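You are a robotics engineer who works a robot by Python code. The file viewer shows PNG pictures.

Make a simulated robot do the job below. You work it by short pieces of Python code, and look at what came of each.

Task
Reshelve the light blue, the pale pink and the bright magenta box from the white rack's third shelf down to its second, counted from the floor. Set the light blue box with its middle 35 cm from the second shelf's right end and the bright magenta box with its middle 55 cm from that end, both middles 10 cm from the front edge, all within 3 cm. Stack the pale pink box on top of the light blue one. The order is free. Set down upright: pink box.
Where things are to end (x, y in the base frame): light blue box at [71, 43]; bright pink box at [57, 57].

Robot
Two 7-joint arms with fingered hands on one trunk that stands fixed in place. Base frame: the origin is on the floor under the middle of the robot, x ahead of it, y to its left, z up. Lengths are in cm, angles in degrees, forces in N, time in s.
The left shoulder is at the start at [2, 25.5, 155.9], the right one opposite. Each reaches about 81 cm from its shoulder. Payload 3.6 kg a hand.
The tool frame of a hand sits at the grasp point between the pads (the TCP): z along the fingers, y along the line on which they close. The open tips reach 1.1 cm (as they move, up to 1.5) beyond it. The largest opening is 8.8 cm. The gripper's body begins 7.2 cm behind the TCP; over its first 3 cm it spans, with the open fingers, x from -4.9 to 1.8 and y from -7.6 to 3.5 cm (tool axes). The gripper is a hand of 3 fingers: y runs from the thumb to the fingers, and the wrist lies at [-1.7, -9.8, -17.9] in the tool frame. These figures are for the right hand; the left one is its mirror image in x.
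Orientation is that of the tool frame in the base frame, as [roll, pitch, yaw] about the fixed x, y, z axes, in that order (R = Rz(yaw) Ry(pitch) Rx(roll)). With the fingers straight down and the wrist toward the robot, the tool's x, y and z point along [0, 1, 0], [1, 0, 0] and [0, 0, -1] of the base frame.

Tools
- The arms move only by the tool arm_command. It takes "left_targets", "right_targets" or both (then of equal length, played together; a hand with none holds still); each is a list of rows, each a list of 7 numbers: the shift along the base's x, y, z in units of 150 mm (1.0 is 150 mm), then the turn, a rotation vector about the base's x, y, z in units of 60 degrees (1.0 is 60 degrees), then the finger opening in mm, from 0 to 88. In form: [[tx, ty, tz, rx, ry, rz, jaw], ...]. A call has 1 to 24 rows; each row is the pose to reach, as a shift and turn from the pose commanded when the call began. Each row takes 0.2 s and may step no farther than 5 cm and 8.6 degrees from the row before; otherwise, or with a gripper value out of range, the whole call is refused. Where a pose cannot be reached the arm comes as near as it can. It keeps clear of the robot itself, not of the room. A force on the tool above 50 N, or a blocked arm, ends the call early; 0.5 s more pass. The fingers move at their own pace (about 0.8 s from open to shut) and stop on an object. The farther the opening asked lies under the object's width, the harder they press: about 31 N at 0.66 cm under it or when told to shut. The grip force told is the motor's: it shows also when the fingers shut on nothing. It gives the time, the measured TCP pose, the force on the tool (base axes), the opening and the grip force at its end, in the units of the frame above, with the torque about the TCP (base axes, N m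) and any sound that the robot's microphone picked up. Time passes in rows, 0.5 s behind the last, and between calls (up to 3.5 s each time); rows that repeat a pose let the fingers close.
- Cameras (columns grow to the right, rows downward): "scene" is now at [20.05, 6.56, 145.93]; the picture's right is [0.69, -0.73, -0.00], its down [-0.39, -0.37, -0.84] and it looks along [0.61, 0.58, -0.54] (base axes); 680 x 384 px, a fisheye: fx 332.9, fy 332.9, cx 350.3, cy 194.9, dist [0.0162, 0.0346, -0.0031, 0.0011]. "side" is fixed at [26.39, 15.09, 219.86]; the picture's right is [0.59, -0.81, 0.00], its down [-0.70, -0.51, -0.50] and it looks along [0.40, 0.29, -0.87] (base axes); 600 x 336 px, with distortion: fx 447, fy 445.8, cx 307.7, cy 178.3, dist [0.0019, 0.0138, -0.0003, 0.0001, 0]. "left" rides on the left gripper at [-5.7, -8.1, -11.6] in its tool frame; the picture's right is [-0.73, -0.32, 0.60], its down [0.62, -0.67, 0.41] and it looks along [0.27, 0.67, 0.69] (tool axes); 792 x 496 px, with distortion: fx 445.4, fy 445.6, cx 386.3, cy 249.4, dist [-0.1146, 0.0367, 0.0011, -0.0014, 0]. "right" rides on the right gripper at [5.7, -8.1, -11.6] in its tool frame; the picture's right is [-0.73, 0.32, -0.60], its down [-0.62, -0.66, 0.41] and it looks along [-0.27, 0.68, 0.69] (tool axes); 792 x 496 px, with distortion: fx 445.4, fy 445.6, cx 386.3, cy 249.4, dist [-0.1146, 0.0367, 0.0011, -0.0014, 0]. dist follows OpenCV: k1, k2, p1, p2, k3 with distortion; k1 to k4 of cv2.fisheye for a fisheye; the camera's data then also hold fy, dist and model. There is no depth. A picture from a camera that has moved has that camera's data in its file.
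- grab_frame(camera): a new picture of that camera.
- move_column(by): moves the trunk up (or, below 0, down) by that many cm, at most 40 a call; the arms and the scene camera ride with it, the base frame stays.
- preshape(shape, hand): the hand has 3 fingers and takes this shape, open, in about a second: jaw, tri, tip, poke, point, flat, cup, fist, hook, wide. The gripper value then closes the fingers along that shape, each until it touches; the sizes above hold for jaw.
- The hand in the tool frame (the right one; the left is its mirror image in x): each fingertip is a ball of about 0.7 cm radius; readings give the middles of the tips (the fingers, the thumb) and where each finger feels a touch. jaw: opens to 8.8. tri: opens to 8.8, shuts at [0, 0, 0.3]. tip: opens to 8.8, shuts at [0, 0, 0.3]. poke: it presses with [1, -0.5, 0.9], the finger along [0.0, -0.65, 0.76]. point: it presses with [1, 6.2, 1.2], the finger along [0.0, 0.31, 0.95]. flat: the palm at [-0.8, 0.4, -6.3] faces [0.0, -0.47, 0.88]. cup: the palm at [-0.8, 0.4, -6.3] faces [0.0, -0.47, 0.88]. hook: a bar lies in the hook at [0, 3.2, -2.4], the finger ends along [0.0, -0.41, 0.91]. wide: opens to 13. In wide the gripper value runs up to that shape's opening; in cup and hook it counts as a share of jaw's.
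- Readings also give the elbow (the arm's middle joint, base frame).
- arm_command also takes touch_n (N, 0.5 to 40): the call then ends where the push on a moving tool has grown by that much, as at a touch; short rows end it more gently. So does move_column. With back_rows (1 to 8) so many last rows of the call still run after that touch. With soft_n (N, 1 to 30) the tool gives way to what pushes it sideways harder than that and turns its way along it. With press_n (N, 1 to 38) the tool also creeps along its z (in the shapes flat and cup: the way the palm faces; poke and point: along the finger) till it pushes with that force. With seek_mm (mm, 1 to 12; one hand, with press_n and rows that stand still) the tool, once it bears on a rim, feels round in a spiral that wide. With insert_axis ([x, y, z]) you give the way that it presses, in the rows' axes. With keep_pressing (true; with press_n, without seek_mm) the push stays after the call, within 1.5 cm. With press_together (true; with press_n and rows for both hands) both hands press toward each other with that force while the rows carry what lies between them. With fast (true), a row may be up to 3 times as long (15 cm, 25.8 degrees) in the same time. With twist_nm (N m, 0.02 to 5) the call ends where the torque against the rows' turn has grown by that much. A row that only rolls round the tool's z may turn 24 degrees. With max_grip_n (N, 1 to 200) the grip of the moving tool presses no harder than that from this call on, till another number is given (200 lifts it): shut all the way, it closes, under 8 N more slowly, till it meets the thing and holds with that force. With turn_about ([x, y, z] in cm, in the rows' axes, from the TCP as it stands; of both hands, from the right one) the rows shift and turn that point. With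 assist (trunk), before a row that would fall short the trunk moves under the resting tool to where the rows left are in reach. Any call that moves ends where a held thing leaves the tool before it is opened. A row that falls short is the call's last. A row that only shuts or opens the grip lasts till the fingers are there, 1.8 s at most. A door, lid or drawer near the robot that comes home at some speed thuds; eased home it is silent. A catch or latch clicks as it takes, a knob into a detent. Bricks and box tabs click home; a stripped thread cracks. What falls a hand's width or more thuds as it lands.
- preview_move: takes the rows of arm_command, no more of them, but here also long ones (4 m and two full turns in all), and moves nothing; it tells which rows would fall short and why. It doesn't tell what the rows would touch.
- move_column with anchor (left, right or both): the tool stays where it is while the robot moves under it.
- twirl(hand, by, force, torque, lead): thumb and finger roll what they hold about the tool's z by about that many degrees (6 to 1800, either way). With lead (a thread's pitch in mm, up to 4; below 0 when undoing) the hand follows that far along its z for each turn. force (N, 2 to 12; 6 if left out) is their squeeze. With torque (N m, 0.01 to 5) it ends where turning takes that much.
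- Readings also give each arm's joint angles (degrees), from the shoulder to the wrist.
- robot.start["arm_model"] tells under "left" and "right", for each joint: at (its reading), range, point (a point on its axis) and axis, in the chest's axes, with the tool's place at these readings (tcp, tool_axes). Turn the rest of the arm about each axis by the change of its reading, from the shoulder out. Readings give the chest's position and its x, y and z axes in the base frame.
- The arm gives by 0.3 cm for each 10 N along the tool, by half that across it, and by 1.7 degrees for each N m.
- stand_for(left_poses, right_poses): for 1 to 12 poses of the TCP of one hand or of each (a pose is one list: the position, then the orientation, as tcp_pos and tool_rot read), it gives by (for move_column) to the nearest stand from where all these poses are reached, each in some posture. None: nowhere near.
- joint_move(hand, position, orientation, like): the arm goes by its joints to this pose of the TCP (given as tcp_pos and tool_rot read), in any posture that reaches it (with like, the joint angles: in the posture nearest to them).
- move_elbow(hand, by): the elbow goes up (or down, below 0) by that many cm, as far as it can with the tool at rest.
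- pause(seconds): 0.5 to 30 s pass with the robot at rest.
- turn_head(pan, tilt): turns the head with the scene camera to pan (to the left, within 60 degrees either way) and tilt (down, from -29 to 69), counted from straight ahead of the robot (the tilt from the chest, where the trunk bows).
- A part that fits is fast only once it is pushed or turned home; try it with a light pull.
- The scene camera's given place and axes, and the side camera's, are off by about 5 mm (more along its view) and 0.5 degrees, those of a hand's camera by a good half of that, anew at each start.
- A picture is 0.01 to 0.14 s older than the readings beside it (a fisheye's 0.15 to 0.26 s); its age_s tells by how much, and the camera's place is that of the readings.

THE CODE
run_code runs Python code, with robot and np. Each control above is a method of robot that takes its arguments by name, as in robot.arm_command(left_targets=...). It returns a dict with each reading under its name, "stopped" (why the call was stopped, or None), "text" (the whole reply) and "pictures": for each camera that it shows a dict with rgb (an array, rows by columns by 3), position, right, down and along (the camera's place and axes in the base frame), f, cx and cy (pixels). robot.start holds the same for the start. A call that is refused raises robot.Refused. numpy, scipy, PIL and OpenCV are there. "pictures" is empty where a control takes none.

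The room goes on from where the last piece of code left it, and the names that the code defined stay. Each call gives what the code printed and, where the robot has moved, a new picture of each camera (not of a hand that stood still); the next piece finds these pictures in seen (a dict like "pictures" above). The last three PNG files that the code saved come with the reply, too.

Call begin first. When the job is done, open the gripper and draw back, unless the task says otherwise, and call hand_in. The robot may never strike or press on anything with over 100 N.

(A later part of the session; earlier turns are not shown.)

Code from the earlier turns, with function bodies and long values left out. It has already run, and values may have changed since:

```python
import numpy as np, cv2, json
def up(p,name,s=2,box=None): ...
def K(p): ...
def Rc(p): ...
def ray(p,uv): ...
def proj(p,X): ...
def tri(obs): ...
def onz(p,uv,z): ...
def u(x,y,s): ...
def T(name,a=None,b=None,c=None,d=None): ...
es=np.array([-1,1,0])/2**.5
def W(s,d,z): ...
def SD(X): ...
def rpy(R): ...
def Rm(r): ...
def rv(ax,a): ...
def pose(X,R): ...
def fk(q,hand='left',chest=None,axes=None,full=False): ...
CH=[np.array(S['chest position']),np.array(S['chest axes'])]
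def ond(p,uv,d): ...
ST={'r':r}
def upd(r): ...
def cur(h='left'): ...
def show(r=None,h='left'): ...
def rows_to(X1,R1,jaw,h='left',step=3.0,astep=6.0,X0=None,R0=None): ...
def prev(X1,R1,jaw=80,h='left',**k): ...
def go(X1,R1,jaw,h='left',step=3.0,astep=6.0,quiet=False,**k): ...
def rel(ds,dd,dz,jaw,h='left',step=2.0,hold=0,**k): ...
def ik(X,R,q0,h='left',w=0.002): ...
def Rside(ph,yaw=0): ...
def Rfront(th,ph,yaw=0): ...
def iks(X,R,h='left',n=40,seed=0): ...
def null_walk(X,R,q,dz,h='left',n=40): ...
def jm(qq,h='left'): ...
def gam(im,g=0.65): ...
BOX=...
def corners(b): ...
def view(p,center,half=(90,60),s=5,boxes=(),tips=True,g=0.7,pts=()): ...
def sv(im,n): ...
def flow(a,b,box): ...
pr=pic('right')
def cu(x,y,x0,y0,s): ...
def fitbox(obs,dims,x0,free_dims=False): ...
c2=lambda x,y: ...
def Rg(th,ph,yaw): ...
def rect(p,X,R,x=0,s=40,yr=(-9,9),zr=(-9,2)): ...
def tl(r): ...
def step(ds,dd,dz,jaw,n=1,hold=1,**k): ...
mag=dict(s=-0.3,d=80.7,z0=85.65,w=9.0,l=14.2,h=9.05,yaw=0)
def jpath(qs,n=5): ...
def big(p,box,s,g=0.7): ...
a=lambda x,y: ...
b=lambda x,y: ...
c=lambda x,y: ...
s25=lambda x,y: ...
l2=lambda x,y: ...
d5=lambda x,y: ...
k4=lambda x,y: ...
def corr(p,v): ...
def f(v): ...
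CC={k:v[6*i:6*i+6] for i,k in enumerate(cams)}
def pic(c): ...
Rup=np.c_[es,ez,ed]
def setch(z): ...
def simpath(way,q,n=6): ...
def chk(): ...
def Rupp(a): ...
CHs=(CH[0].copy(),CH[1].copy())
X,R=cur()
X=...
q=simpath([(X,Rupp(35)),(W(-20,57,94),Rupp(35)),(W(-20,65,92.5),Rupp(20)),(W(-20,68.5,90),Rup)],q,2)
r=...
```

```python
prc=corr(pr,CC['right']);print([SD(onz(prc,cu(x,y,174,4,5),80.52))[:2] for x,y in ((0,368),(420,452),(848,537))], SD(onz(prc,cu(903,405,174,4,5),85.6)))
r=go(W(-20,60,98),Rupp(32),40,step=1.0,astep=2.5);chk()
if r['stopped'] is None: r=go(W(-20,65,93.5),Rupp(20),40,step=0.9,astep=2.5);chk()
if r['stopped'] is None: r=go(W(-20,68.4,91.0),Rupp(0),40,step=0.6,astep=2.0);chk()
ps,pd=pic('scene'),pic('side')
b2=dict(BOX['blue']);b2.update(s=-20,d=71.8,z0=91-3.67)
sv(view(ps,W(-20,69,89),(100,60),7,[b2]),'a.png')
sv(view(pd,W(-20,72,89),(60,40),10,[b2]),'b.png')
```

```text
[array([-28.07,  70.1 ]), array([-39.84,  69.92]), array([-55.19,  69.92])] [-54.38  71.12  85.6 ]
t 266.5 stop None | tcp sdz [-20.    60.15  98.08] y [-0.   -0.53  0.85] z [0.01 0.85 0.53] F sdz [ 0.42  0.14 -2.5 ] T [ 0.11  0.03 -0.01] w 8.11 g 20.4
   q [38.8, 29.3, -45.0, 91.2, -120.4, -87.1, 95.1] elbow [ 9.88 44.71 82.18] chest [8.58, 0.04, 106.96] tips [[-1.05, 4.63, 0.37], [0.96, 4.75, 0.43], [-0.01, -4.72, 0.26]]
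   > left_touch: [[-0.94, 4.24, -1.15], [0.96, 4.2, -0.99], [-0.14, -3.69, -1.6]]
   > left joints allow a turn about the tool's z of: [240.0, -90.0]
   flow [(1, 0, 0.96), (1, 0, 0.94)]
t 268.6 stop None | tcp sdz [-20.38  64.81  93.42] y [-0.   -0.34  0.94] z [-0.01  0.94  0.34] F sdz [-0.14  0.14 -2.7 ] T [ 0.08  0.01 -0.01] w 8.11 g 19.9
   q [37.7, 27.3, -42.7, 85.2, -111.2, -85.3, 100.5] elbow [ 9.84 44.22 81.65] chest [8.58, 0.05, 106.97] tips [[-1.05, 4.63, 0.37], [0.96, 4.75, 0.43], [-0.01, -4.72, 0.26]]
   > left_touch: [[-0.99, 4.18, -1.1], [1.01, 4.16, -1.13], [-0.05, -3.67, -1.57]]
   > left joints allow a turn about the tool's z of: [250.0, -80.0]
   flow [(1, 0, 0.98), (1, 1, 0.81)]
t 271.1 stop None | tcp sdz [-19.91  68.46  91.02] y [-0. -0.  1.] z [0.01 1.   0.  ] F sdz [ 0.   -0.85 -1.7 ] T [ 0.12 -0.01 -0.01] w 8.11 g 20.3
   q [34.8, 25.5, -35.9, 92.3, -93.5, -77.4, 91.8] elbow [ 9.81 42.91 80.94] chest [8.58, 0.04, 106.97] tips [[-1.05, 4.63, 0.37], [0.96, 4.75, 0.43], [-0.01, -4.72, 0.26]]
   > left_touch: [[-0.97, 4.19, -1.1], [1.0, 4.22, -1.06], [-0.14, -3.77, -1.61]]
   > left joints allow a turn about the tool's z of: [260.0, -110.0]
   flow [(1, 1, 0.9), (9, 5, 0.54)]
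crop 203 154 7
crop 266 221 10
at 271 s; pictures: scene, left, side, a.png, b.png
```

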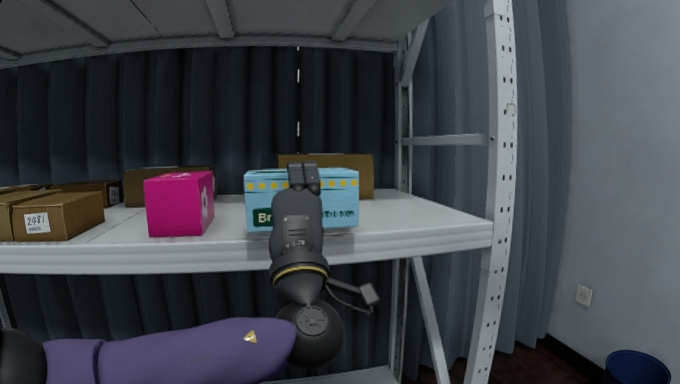

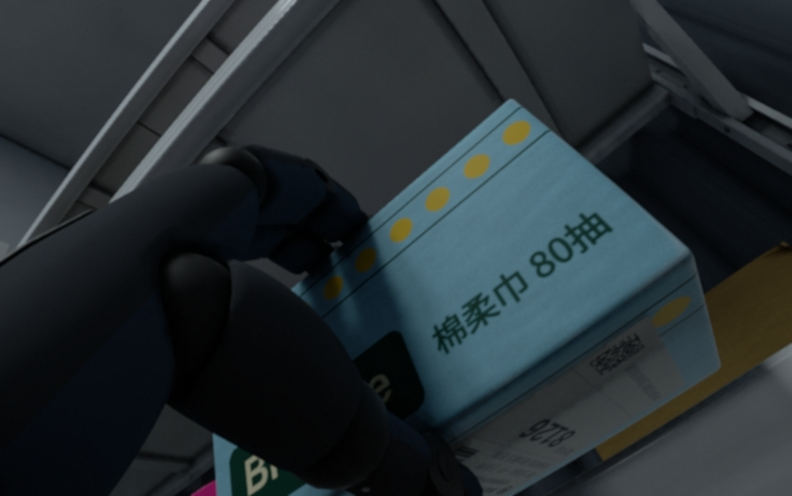

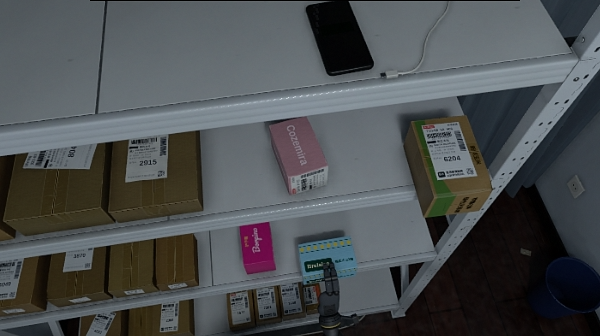

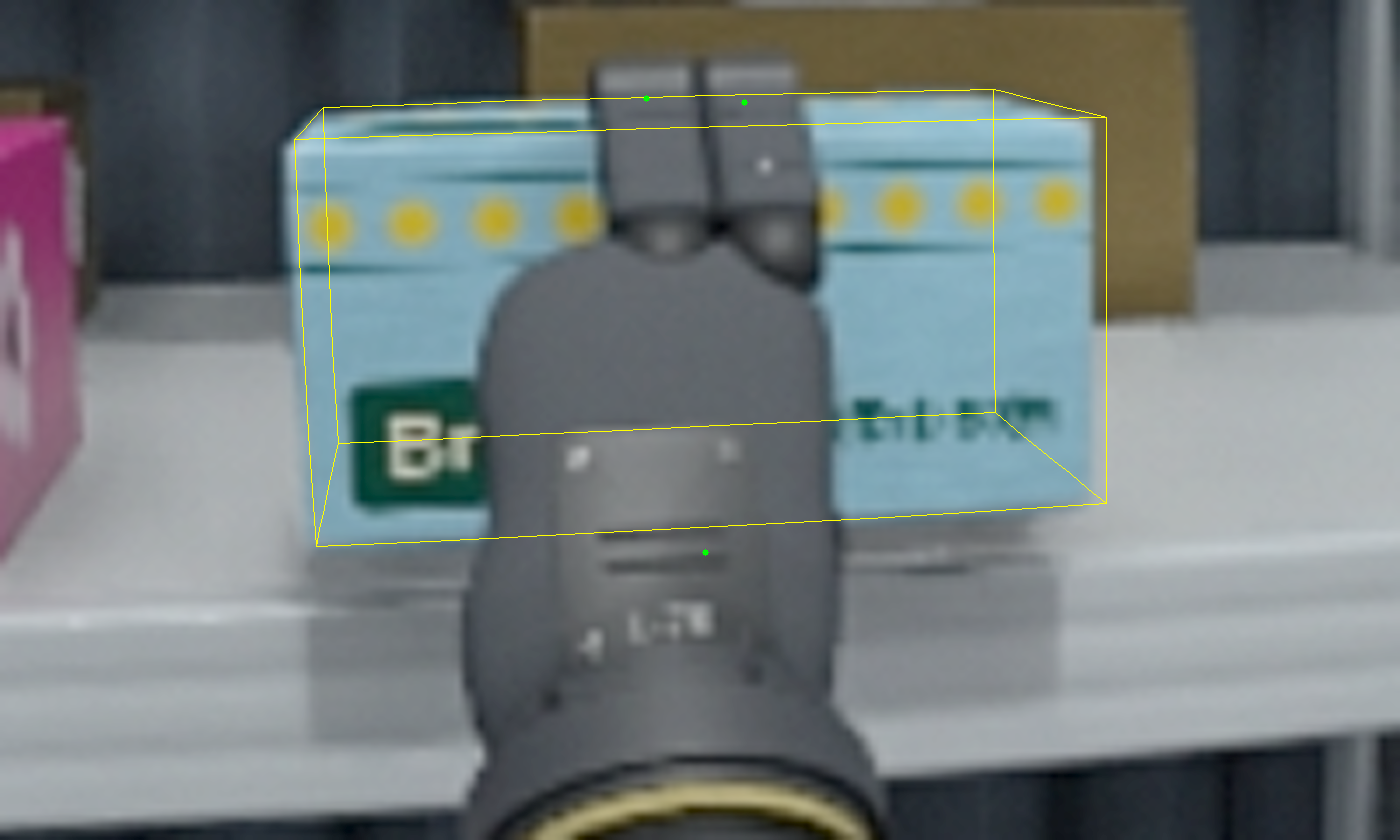

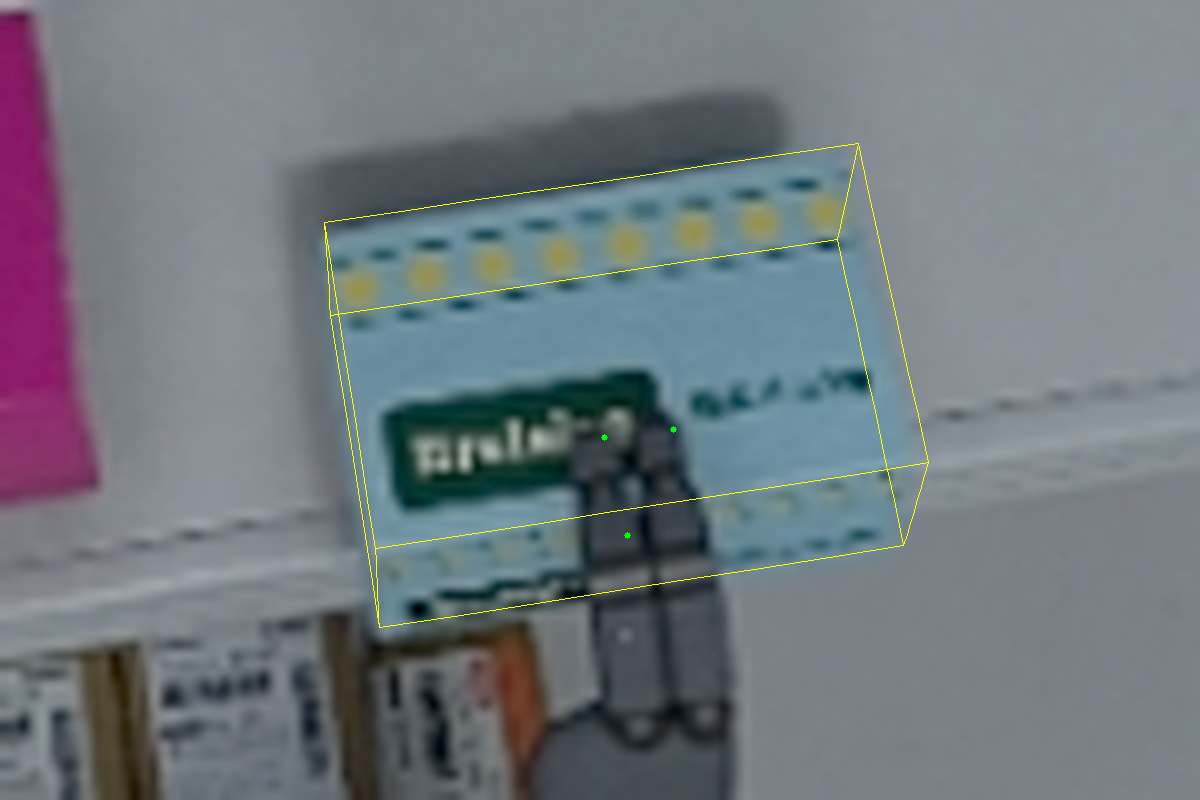

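```python
r=step(0,0,-1.2,40,4,1,touch_n=3);show(r)
for i in range(6):
    if r['left_mean force'][2]>-0.8 if 'left_mean force' in r else r['left_contact_force'][2]>-0.8: break
    r=step(0,0,-0.2,40,1,3);print(SD(r['left_tcp_pos']),SD(r['left_ft_torque']))
chk()
```

```text
touch [[-1.03, 4.18, -1.11], [1.03, 4.19, -1.13], [-0.15, -3.85, -1.66]] tips [[-1.05, 4.63, 0.37], [0.96, 4.75, 0.43], [-0.01, -4.72, 0.26]] w 8.11 g 20.1 F [-0.78  0.07 -1.3 ] z 89.87 None
t 272.3 stop None | tcp sdz [-19.95  68.51  89.87] y [ 0. -0.  1.] z [0.01 1.   0.  ] F sdz [-0.78  0.07 -1.3 ] T [ 0.11 -0.01  0.04] w 8.11 g 20.1
   q [34.5, 25.0, -36.4, 90.1, -94.6, -78.1, 94.0] elbow [10.02 42.94 80.56] chest [8.59, 0.04, 106.96] tips [[-1.05, 4.63, 0.37], [0.96, 4.75, 0.43], [-0.01, -4.72, 0.26]]
   > left_touch: [[-1.03, 4.18, -1.11], [1.03, 4.19, -1.13], [-0.15, -3.85, -1.66]]
   > left joints allow a turn about the tool's z of: [270.0, -110.0]
   touch [[-1.05, 4.21, -1.12], [1.01, 4.22, -1.1], [-0.13, -3.76, -1.63]] tips [[-1.05, 4.63, 0.37], [0.96, 4.75, 0.43], [-0.01, -4.72, 0.26]] w 8.11 g 20.3 F [ 0.04 -0.09 -2.54] z 89.66 None
[-19.99  68.48  89.66] [ 0.12  0.02 -0.04]
   touch [[-0.96, 4.22, -1.16], [1.06, 4.22, -1.12], [-0.09, -3.67, -1.54]] tips [[-1.05, 4.63, 0.37], [0.96, 4.75, 0.43], [-0.01, -4.72, 0.26]] w 8.11 g 20.4 F [-0.06  0.02 -1.39] z 89.53 None
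[-19.81  68.46  89.53] [0.02 0.01 0.  ]
   touch [[-1.02, 4.35, -1.04], [0.99, 4.34, -1.06], [-0.13, -3.67, -1.57]] tips [[-1.05, 4.63, 0.37], [0.96, 4.75, 0.43], [-0.01, -4.72, 0.26]] w 8.11 g 19.8 F [-0.54 -0.46  0.61] z 89.43 None
[-19.86  68.49  89.43] [-0.19 -0.01  0.01]
   flow [(1, -1, 0.87), (40, 40, 0.24)]
at 275 s; pictures: scene, left, side
```

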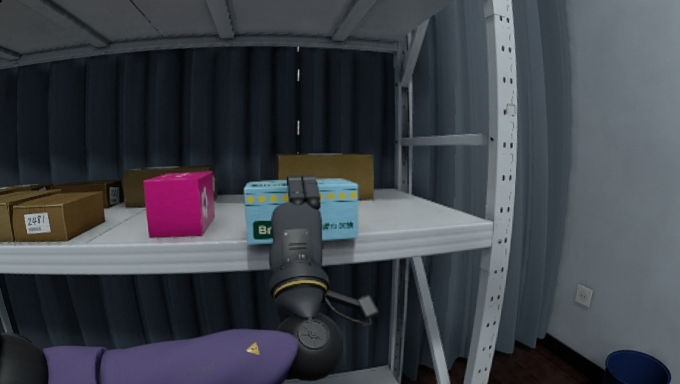

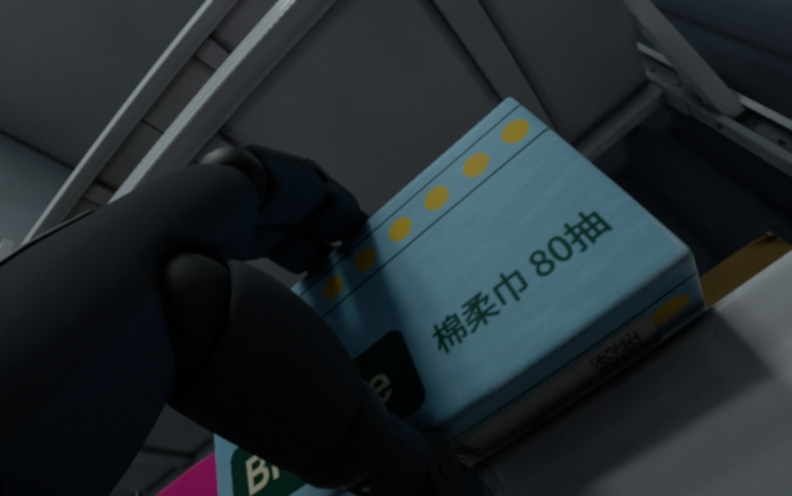

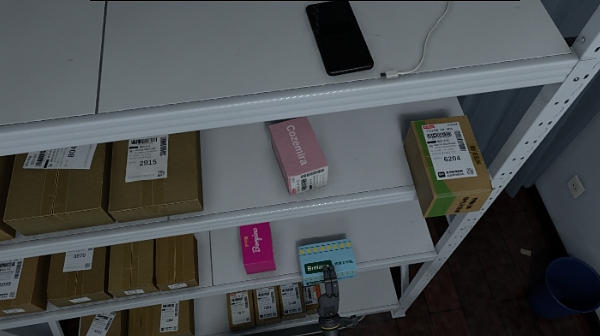

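```python
step(0,0,-0.1,40,1,2)
step(0,0,0,40,1,3,max_grip_n=6)
pl0=pic('left')
step(0,0,0,98,1,3);chk()
r=step(0,0,0,106,1,2,max_grip_n=20);chk()
if r.get('left_touch') is None:
    rel(0,-6,0,106,step=0.8)
```

```text
touch [[-1.02, 4.3, -1.16], [1.07, 4.29, -1.11], [-0.05, -3.76, -1.47]] tips [[-1.05, 4.63, 0.37], [0.96, 4.75, 0.43], [-0.01, -4.72, 0.26]] w 8.1 g 20.3 F [ 0.64 -0.93  1.98] z 89.44 None
   touch [[-1.0, 4.41, -1.26], [1.03, 4.44, -1.14], [-0.05, -3.71, -1.47]] tips [[-1.03, 5.07, 0.44], [1.02, 4.91, 0.36], [-0.01, -4.75, 0.27]] w 8.29 g 6.0 F [ 0.76 -0.88  0.62] z 89.2 None
   touch None tips [[-0.9, 5.63, 0.03], [1.05, 5.66, -0.09], [-0.03, -5.65, -0.21]] w 10.0 g 0.1 F [ 0.15 -0.22 -0.33] z 89.23 None
   flow [(3, 3, 0.99), (4, 2, 1.0)]
   touch None tips [[-0.96, 5.99, -0.1], [1.02, 6.05, -0.07], [-0.02, -6.0, -0.39]] w 10.54 g 0.0 F [ 0.11 -0.16 -0.01] z 89.22 None
   flow [(2, 2, 0.99), (2, 3, 1.0)]
t 281.7 stop None | tcp sdz [-19.91  62.44  89.31] y [ 0.   -0.01  1.  ] z [0.01 1.   0.01] F sdz [-0.42  0.57  1.1 ] T [ 0.04 -0.01  0.01] w 10.54 g 0.0
   q [29.4, 22.5, -39.2, 97.3, -98.9, -82.1, 88.4] elbow [10.56 40.22 79.01] chest [8.55, 0.02, 106.97] tips [[-0.96, 5.99, -0.1], [1.02, 6.05, -0.07], [-0.02, -6.0, -0.39]]
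   > left joints allow a turn about the tool's z of: [260.0, -110.0]
at 282 s; pictures: scene, left, side
```

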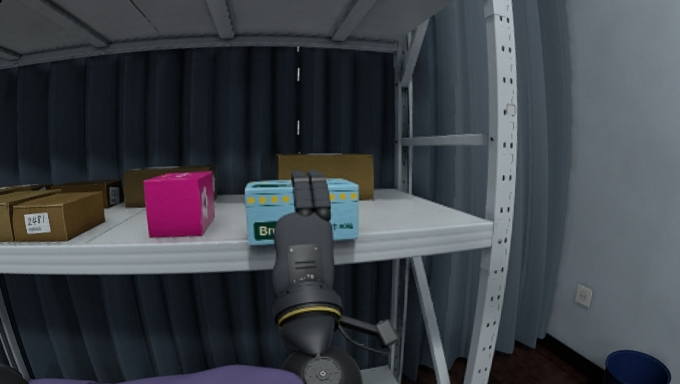

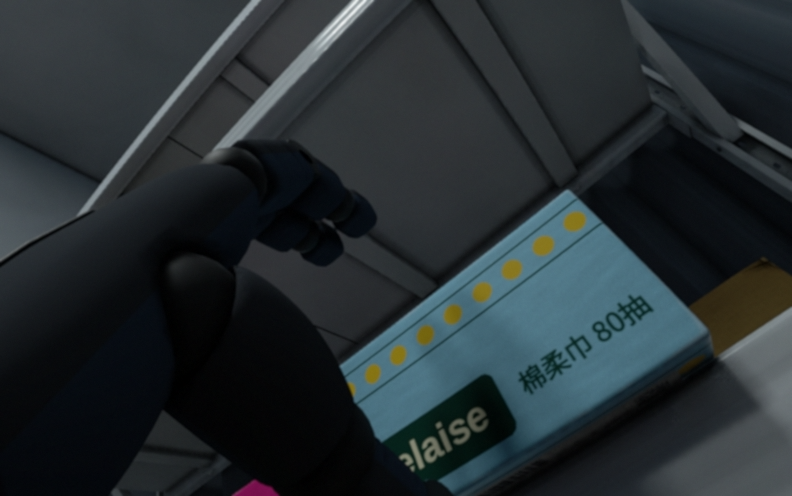

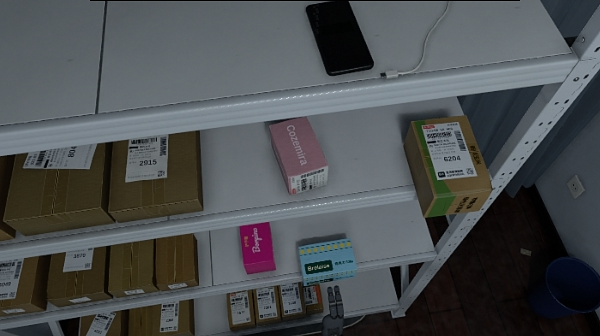

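```python
step(0,0,0,14,1,2)
go(W(-19.8,63.5,89.9),Rupp(-15),14,step=1,astep=3)
def tw():
    X,R=cur();print('   touch at',[SD(X+R@np.array(t)) for t in (ST['r'].get('left_touch') or []) if t is not None])
r=go(W(-19.8,70,89.9),Rupp(-15),14,step=0.45,touch_n=8);tw()
ps,pd=pic('scene'),pic('side')
b2.update(s=-19.8,d=76.4,z0=85.6)
sv(view(ps,W(-20,72,89),(100,60),7,[b2]),'a.png')
sv(view(pd,W(-20,75,89),(60,40),10,[b2]),'b.png')
```

```text
touch None tips [[-0.95, 1.41, 0.39], [0.93, 1.4, 0.38], [-0.03, -1.54, 0.25]] w 1.16 g 0.0 F [0.06 0.04 0.08] z 89.31 None
t 286.3 stop None | tcp sdz [-19.67  63.63  89.62] y [-0.    0.26  0.97] z [ 0.    0.97 -0.26] F sdz [ 0.14  0.   -0.2 ] T [ 0.01  0.04 -0.01] w 1.27 g 0.1
   q [28.1, 20.2, -33.3, 107.3, -82.9, -77.7, 75.1] elbow [ 9.96 39.05 78.4 ] chest [8.55, 0.02, 106.97] tips [[-1.06, 1.49, 0.45], [0.98, 1.49, 0.4], [-0.03, -1.54, 0.25]]
   > left joints allow a turn about the tool's z of: [280.0, -130.0]
t 289.8 stop None | tcp sdz [-19.95  69.94  90.03] y [0.   0.27 0.96] z [-0.01  0.96 -0.27] F sdz [ 0.42 -0.28  0.1 ] T [0.   0.03 0.02] w 1.28 g 0.2
   q [33.6, 23.5, -29.8, 99.6, -76.8, -72.7, 79.8] elbow [ 9.35 42.17 80.39] chest [8.57, 0.02, 106.93] tips [[-1.0, 1.44, 0.3], [1.04, 1.39, 0.31], [-0.03, -1.54, 0.25]]
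   > left joints allow a turn about the tool's z of: [290.0, -140.0]
   touch at []
crop 200 150 7
crop 265 211 10
at 290 s; pictures: scene, left, side, a.png, b.png
```

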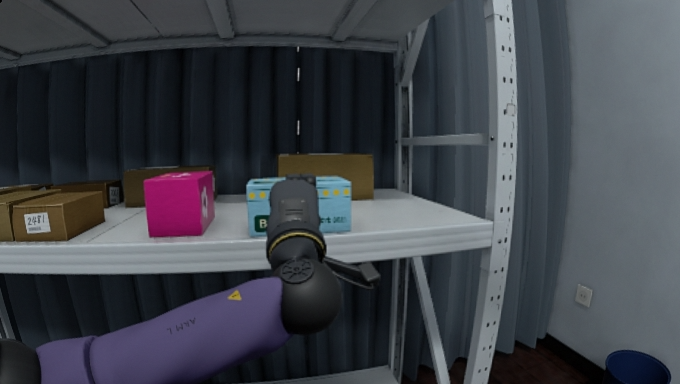

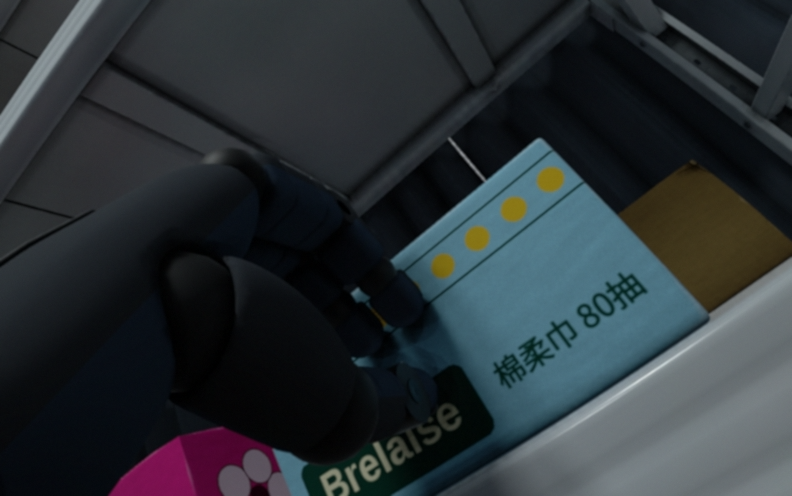

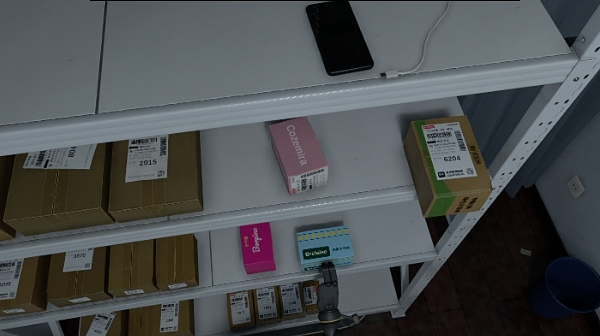

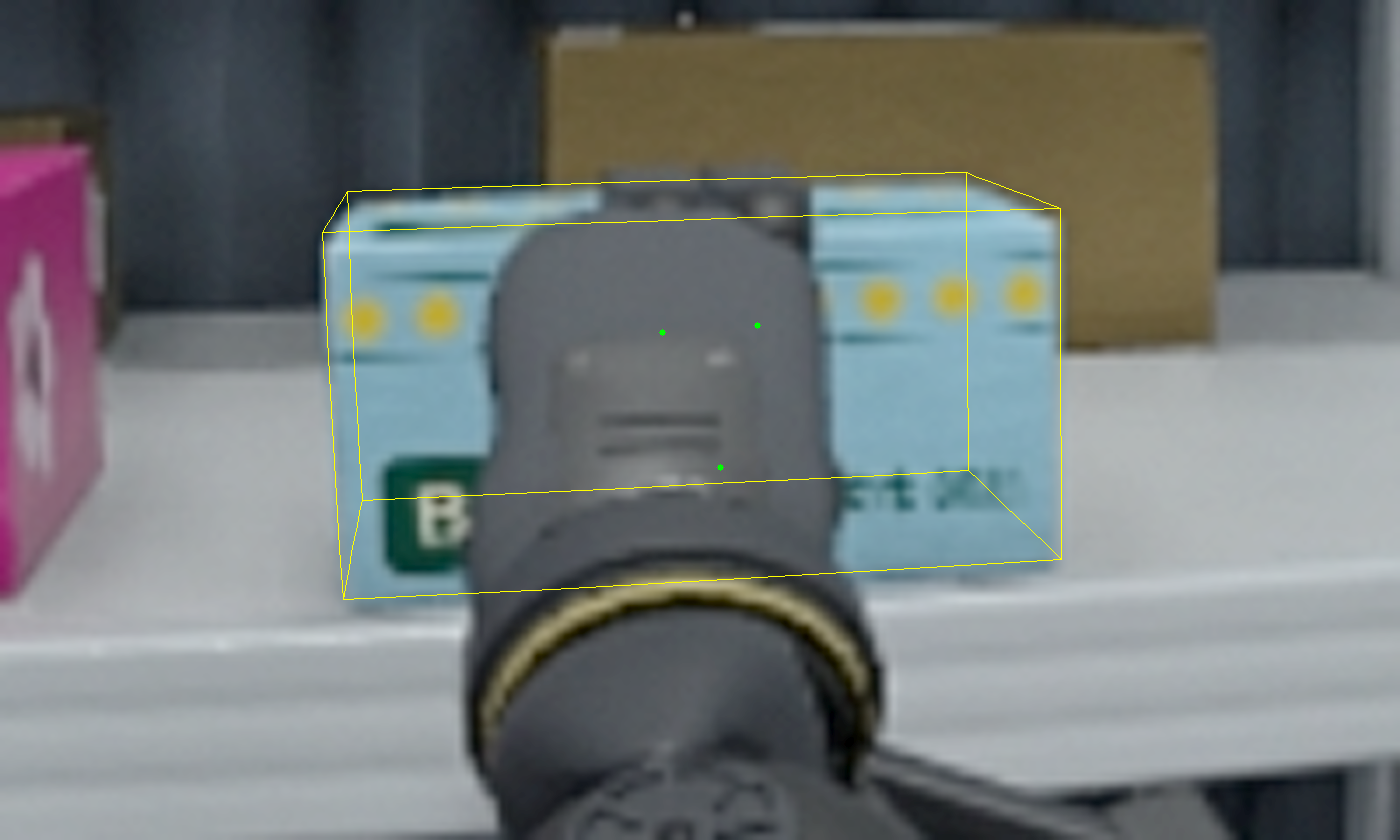

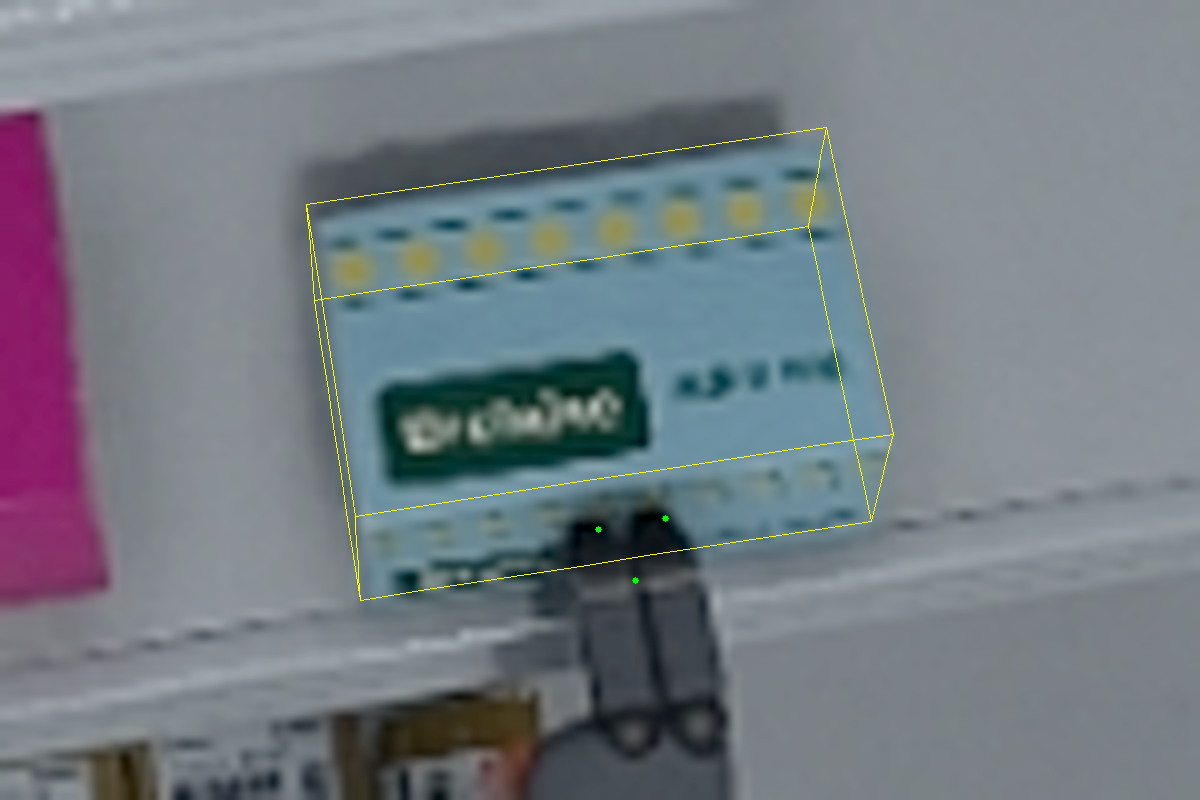

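```python
r=go(W(-19.85,74.0,89.9),Rupp(-15),14,step=0.45,touch_n=8);tw()
rel(0,-3,0,14,step=1)
go(W(-24,57,99),Rupp(-15),14,step=2)
ps,pd,pl=pic('scene'),pic('side'),pic('left')
b2.update(s=-19.8,d=80.4,z0=85.55)
sv(view(pd,W(-12,78,89),(70,45),10,[b2,mag],tips=False),'a.png')
sv(view(pl,W(-20,80,89),(200,130),3,[b2,mag],tips=False),'b.png')
```

```text
t 292.2 stop None | tcp sdz [-19.79  74.03  89.85] y [0.   0.26 0.97] z [ 0.    0.97 -0.26] F sdz [ 0.14 -0.14  0.4 ] T [-0.01 -0.04 -0.04] w 1.28 g 0.0
   q [37.1, 24.5, -28.3, 92.0, -76.2, -69.2, 84.6] elbow [ 8.72 43.69 81.21] chest [8.58, 0.03, 106.93] tips [[-1.0, 1.44, 0.3], [1.04, 1.39, 0.31], [-0.03, -1.54, 0.25]]
   > left_touch: [[-1.03, 1.49, 1.16], -, -]
   > left joints allow a turn about the tool's z of: [310.0, -130.0]
   touch at [array([-20.81,  75.54,  90.99])]
t 293.2 stop None | tcp sdz [-19.71  70.9   89.88] y [0.   0.26 0.97] z [ 0.    0.97 -0.26] F sdz [ 0.64 -0.21  0.4 ] T [-0.04 -0.02 -0.01] w 1.28 g 0.0
   q [34.0, 23.5, -29.0, 97.7, -77.4, -71.8, 81.2] elbow [ 9.65 42.43 80.41] chest [8.57, 0.03, 106.93] tips [[-1.0, 1.44, 0.3], [1.04, 1.39, 0.31], [-0.03, -1.54, 0.25]]
   > left joints allow a turn about the tool's z of: [290.0, -130.0]
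t 295.4 stop None | tcp sdz [-24.11  56.91  99.16] y [-0.    0.25  0.97] z [ 0.    0.97 -0.25] F sdz [-0.49 -0.49 -0.3 ] T [-0.01  0.    0.01] w 1.28 g 0.1
   q [39.5, 12.0, -41.3, 115.3, -81.7, -85.1, 54.0] elbow [ 2.52 39.85 79.93] chest [8.59, 0.01, 106.89] tips [[-1.0, 1.44, 0.3], [1.04, 1.39, 0.31], [-0.03, -1.54, 0.25]]
   > left joints allow a turn about the tool's z of: [280.0, -110.0]
crop 227 201 10
crop 374 236 3
at 295 s; pictures: scene, left, side, a.png, b.png
```

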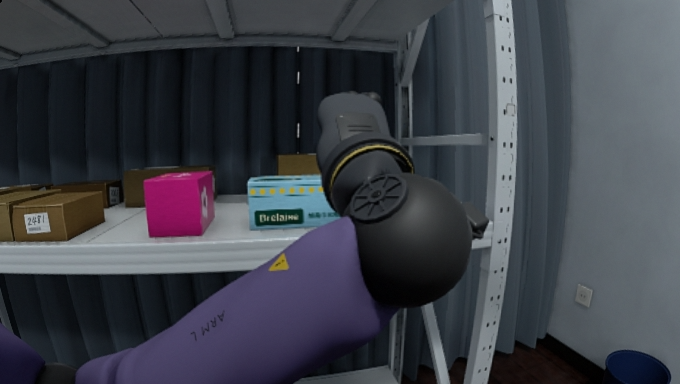

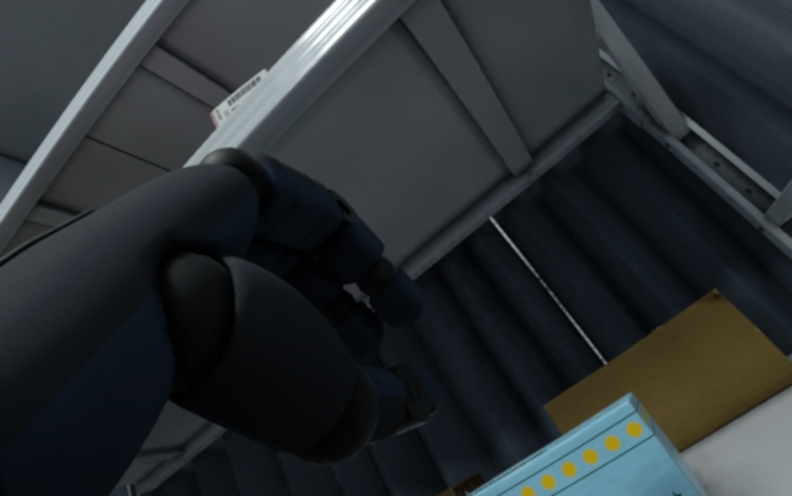

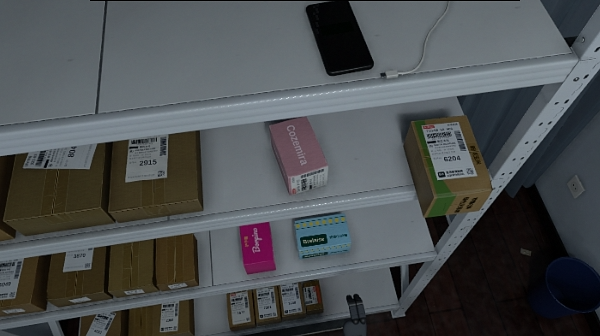

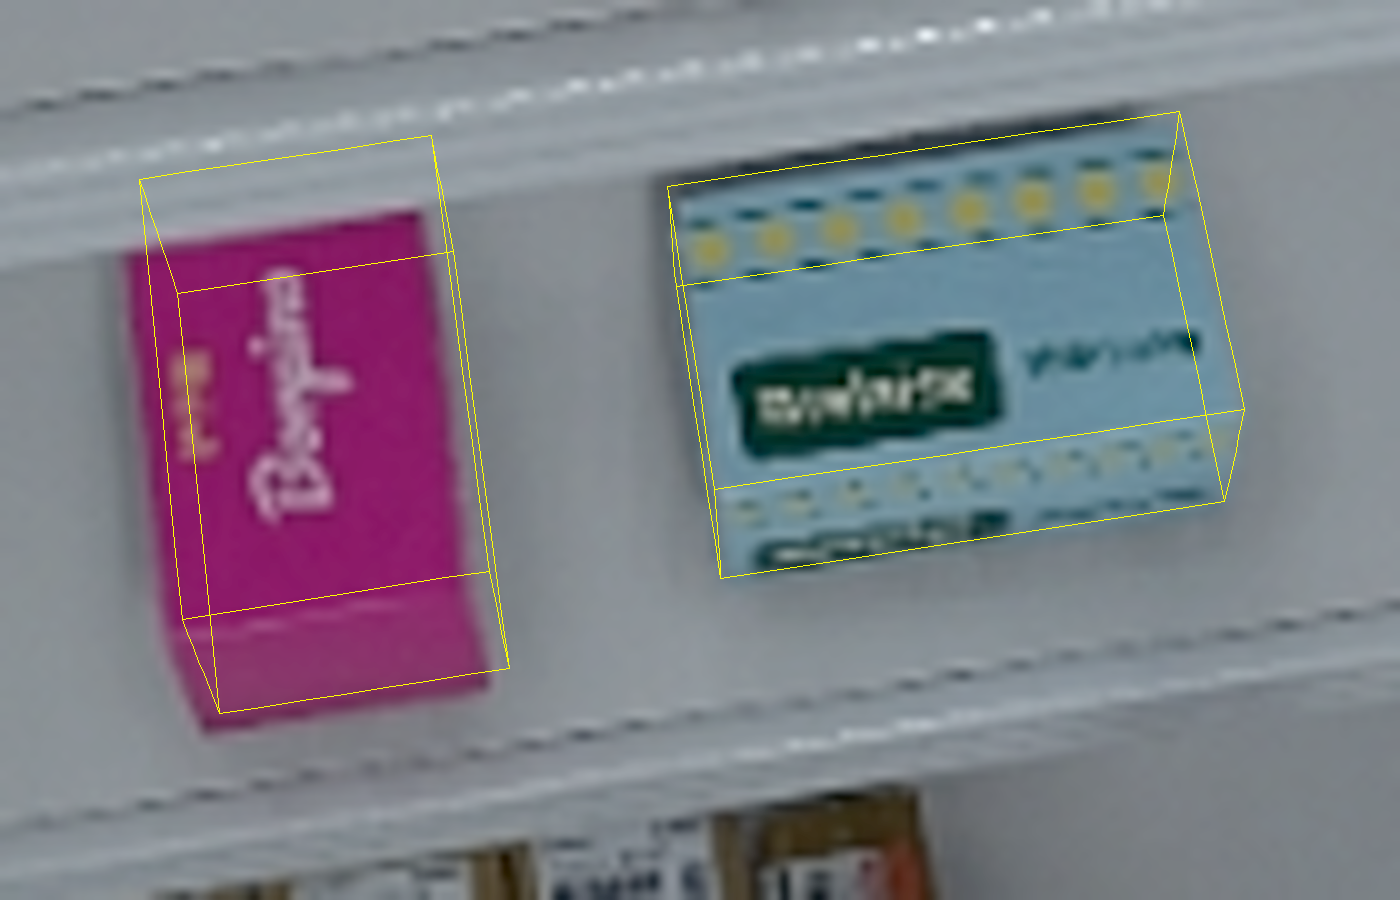

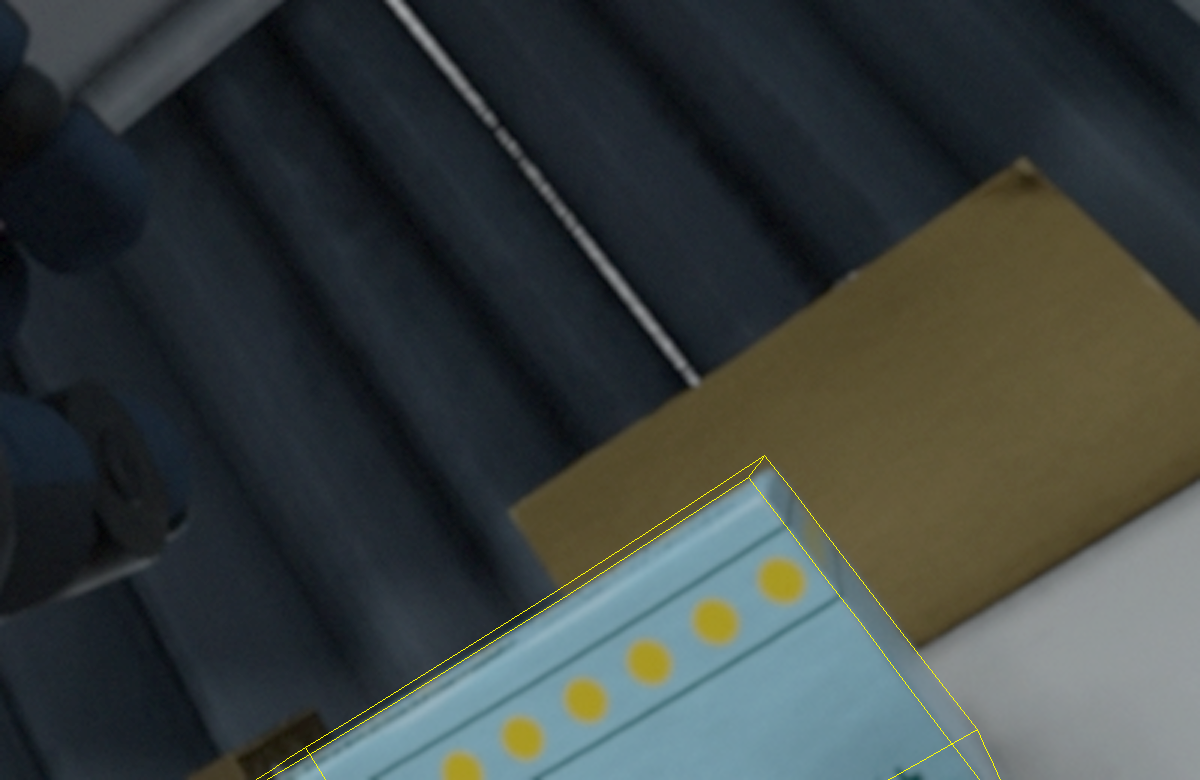

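```python
r=upd(robot.move_column(by=24));show(r)
r=upd(robot.move_column(by=23.8));show(r)
upd(robot.turn_head(pan=38,tilt=8))
q=np.array(r['left_joint angles']);X,R=cur()
q=simpath([(X,R),(W(-20,59,145),Rupp(-55)),(W(-16,62,144),Rside(35,10)),(W(-13.3,80.7,140.5),Rside(35,10)),(W(-18,73.3,140.5),Rside(35,0))],q,3)
```

```text
t 298.9 stop None | tcp sdz [-24.16  57.1  123.  ] y [-0.01  0.25  0.97] z [-0.    0.97 -0.25] F sdz [ 0.14 -0.57 -0.8 ] T [-0.01 -0.02  0.  ] w 1.28 g 0.1
   q [29.5, -1.2, -26.5, 100.4, -89.0, -66.8, 60.2] elbow [  2.38  30.91 104.28] chest [1.99, -0.03, 130.64] tips [[-1.0, 1.44, 0.3], [1.04, 1.39, 0.31], [-0.03, -1.54, 0.25]]
t 302.4 stop None | tcp sdz [-24.13  57.19 146.73] y [-0.01  0.25  0.97] z [-0.    0.97 -0.25] F sdz [-0.49 -0.35  0.8 ] T [-0.01 -0.01 -0.01] w 1.28 g 0.0
   q [27.6, -5.2, -22.3, 96.5, -92.7, -62.2, 62.4] elbow [  1.92  28.49 128.54] chest [0.4, -0.07, 154.5] tips [[-1.0, 1.44, 0.3], [1.04, 1.39, 0.31], [-0.03, -1.54, 0.25]]
[ 28. -10. -16. 102. -80. -64.  48.] 0.0 tcp [-22.83  57.75 146.23] wr [-21.1   37.36 146.01] elb [ -0.11  26.88 129.06]
[ 32. -14. -10. 105. -68. -71.  34.] 0.0 tcp [-21.41  58.37 145.61] wr [-19.72  38.5  150.15] elb [ -2.34  26.32 130.47]
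[ 37. -17.  -3. 106. -60. -80.  24.] 0.0 tcp [-20.  59. 145.] wr [-18.33  40.72 154.04] elb [ -4.65  26.86 132.63]

[ 37.  -9.  -1. 113. -35. -84.  -5.] 0.0 tcp [-18.67  60.   144.67] wr [-13.26  43.33 155.22] elb [ -1.84  30.71 131.81]
[ 41.   0.   2. 113. -12. -93. -29.] 0.0 tcp [-17.33  61.   144.33] wr [ -9.61  47.15 157.25] elb [  0.57  35.38 132.85]
[  46.    8.    4.  106.    7. -104.  -50.] 0.0 tcp [-16.  62. 144.] wr [ -7.91  51.54 159.61] elb [  2.34  39.6  135.31]

[ 49.  12.   8.  94.  10. -95. -55.] 0.0 tcp [-15.1   68.23 142.83] wr [ -7.01  57.77 158.44] elb [  3.54  41.67 136.83]
[ 54.  16.  10.  79.  13. -86. -60.] 0.0 tcp [-14.2   74.47 141.67] wr [ -6.11  64.01 157.27] elb [  4.37  43.87 139.32]
[ 62.  19.  11.  58.  15. -75. -67.] 0.0 tcp [-13.3  80.7 140.5] wr [ -5.21  70.24 156.11] elb [  4.86  46.22 143.47]

[ 59.  18.  10.  64.  16. -78. -67.] 0.0 tcp [-14.87  78.23 140.5 ] wr [ -6.18  68.26 156.11] elb [  4.39  45.33 141.96]
[ 57.  16.  10.  70.  18. -81. -67.] 0.0 tcp [-16.43  75.77 140.5 ] wr [ -7.18  66.32 156.11] elb [  3.88  44.45 140.71]
[ 55.  14.   9.  74.  19. -84. -67.] 0.0 tcp [-18.   73.3 140.5] wr [ -8.21  64.41 156.11] elb [  3.35  43.57 139.68]
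at 304 s; pictures: scene, right, left, side
```

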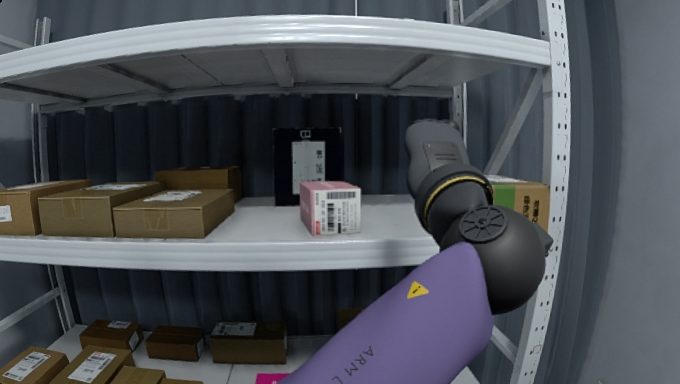

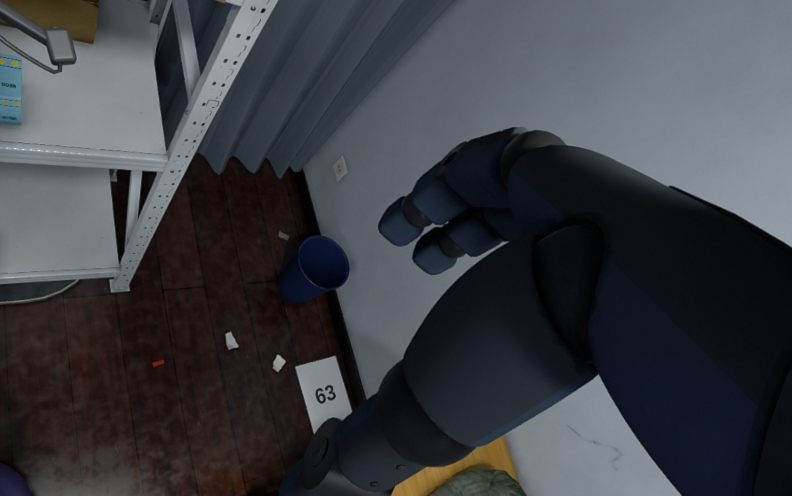

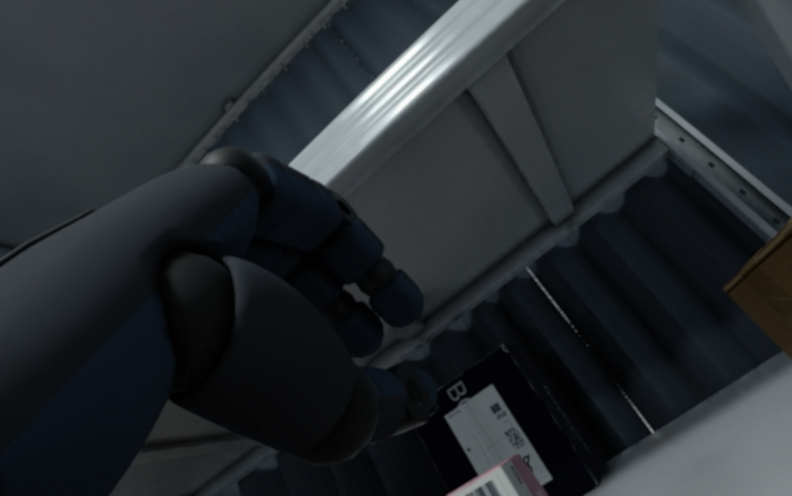

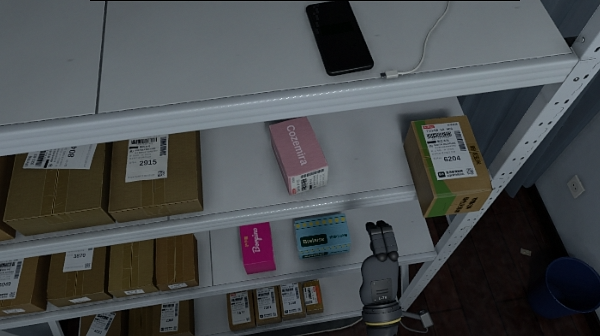

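```python
r=upd(robot.move_elbow(hand='left',by=6));show(r)
t=prev(W(-20,60,145),Rupp(-55),100,step=2,astep=5)['text']
if 'every row is in reach' in t:
    go(W(-20,60,145),Rupp(-55),100,step=2,astep=5)
    t=prev(W(-15.5,66,143),Rside(35,10),115,step=2,astep=5)['text']
    if 'every row is in reach' in t:
        go(W(-15.5,66,143),Rside(35,10),115,step=2,astep=5)
ps,pd,pl=pic('scene'),pic('side'),pic('left')
sv(view(pd,W(-14,76,140),(70,55),9,[BOX['pink']]),'a.png')
sv(view(ps,W(-14,74,141),(80,60),8,[BOX['pink']]),'b.png')
```

```text
t 305.0 stop None | tcp sdz [-24.09  57.13 146.77] y [-0.    0.25  0.97] z [-0.    0.97 -0.25] F sdz [-0.71  0.71  0.4 ] T [-0.01  0.   -0.02] w 1.28 g 0.1
   q [44.2, 17.2, -51.8, 96.7, -68.6, -91.8, 67.3] elbow [  5.57  40.23 134.04] chest [0.39, -0.03, 154.55] tips [[-0.96, 1.54, 0.29], [0.96, 1.54, 0.28], [-0.03, -1.54, 0.25]]
9 every row is in reach
left fingertips at the last pose, as now bent (base frame): [[58.2, 28.5, 145.7], [56.8, 30.0, 145.7], [55.8, 27.5, 144.0]]
t 307.4 stop None | tcp sdz [-20.01  60.02 145.1 ] y [0.01 0.82 0.57] z [ 0.01  0.57 -0.82] F sdz [-0.92 -0.64  0.1 ] T [-0.04  0.   -0.01] w 9.96 g 0.1
   q [46.3, 12.8, -29.0, 105.1, -35.2, -104.6, 46.2] elbow [  3.68  40.43 134.84] chest [0.41, -0.02, 154.55] tips [[-1.01, 5.75, -0.01], [0.99, 5.65, 0.01], [0.01, -5.79, -0.2]]
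   > left joints allow a turn about the tool's z of: [260.0, -90.0]
17 every row is in reach
left fingertips at the last pose, as now bent (base frame): [[61.8, 31.7, 142.4], [62.7, 33.1, 143.5], [52.8, 38.9, 143.1]]
t 311.8 stop None | tcp sdz [-15.46  65.98 142.85] y [-0.98  0.17 -0.  ] z [ 0.1   0.56 -0.82] F sdz [0.85 0.28 1.  ] T [0.   0.01 0.01] w 11.48 g 0.1
   q [51.9, 39.0, -23.2, 99.9, 35.0, -86.8, -23.4] elbow [ 14.79  47.66 141.31] chest [0.38, -0.06, 154.74] tips [[-0.96, 6.47, -0.52], [0.95, 6.52, -0.51], [0.01, -6.5, -0.67]]
   > left joints allow a turn about the tool's z of: [160.0, -220.0]
crop 233 112 9
crop 252 133 8
at 312 s; pictures: scene, left, side, a.png, b.png
```

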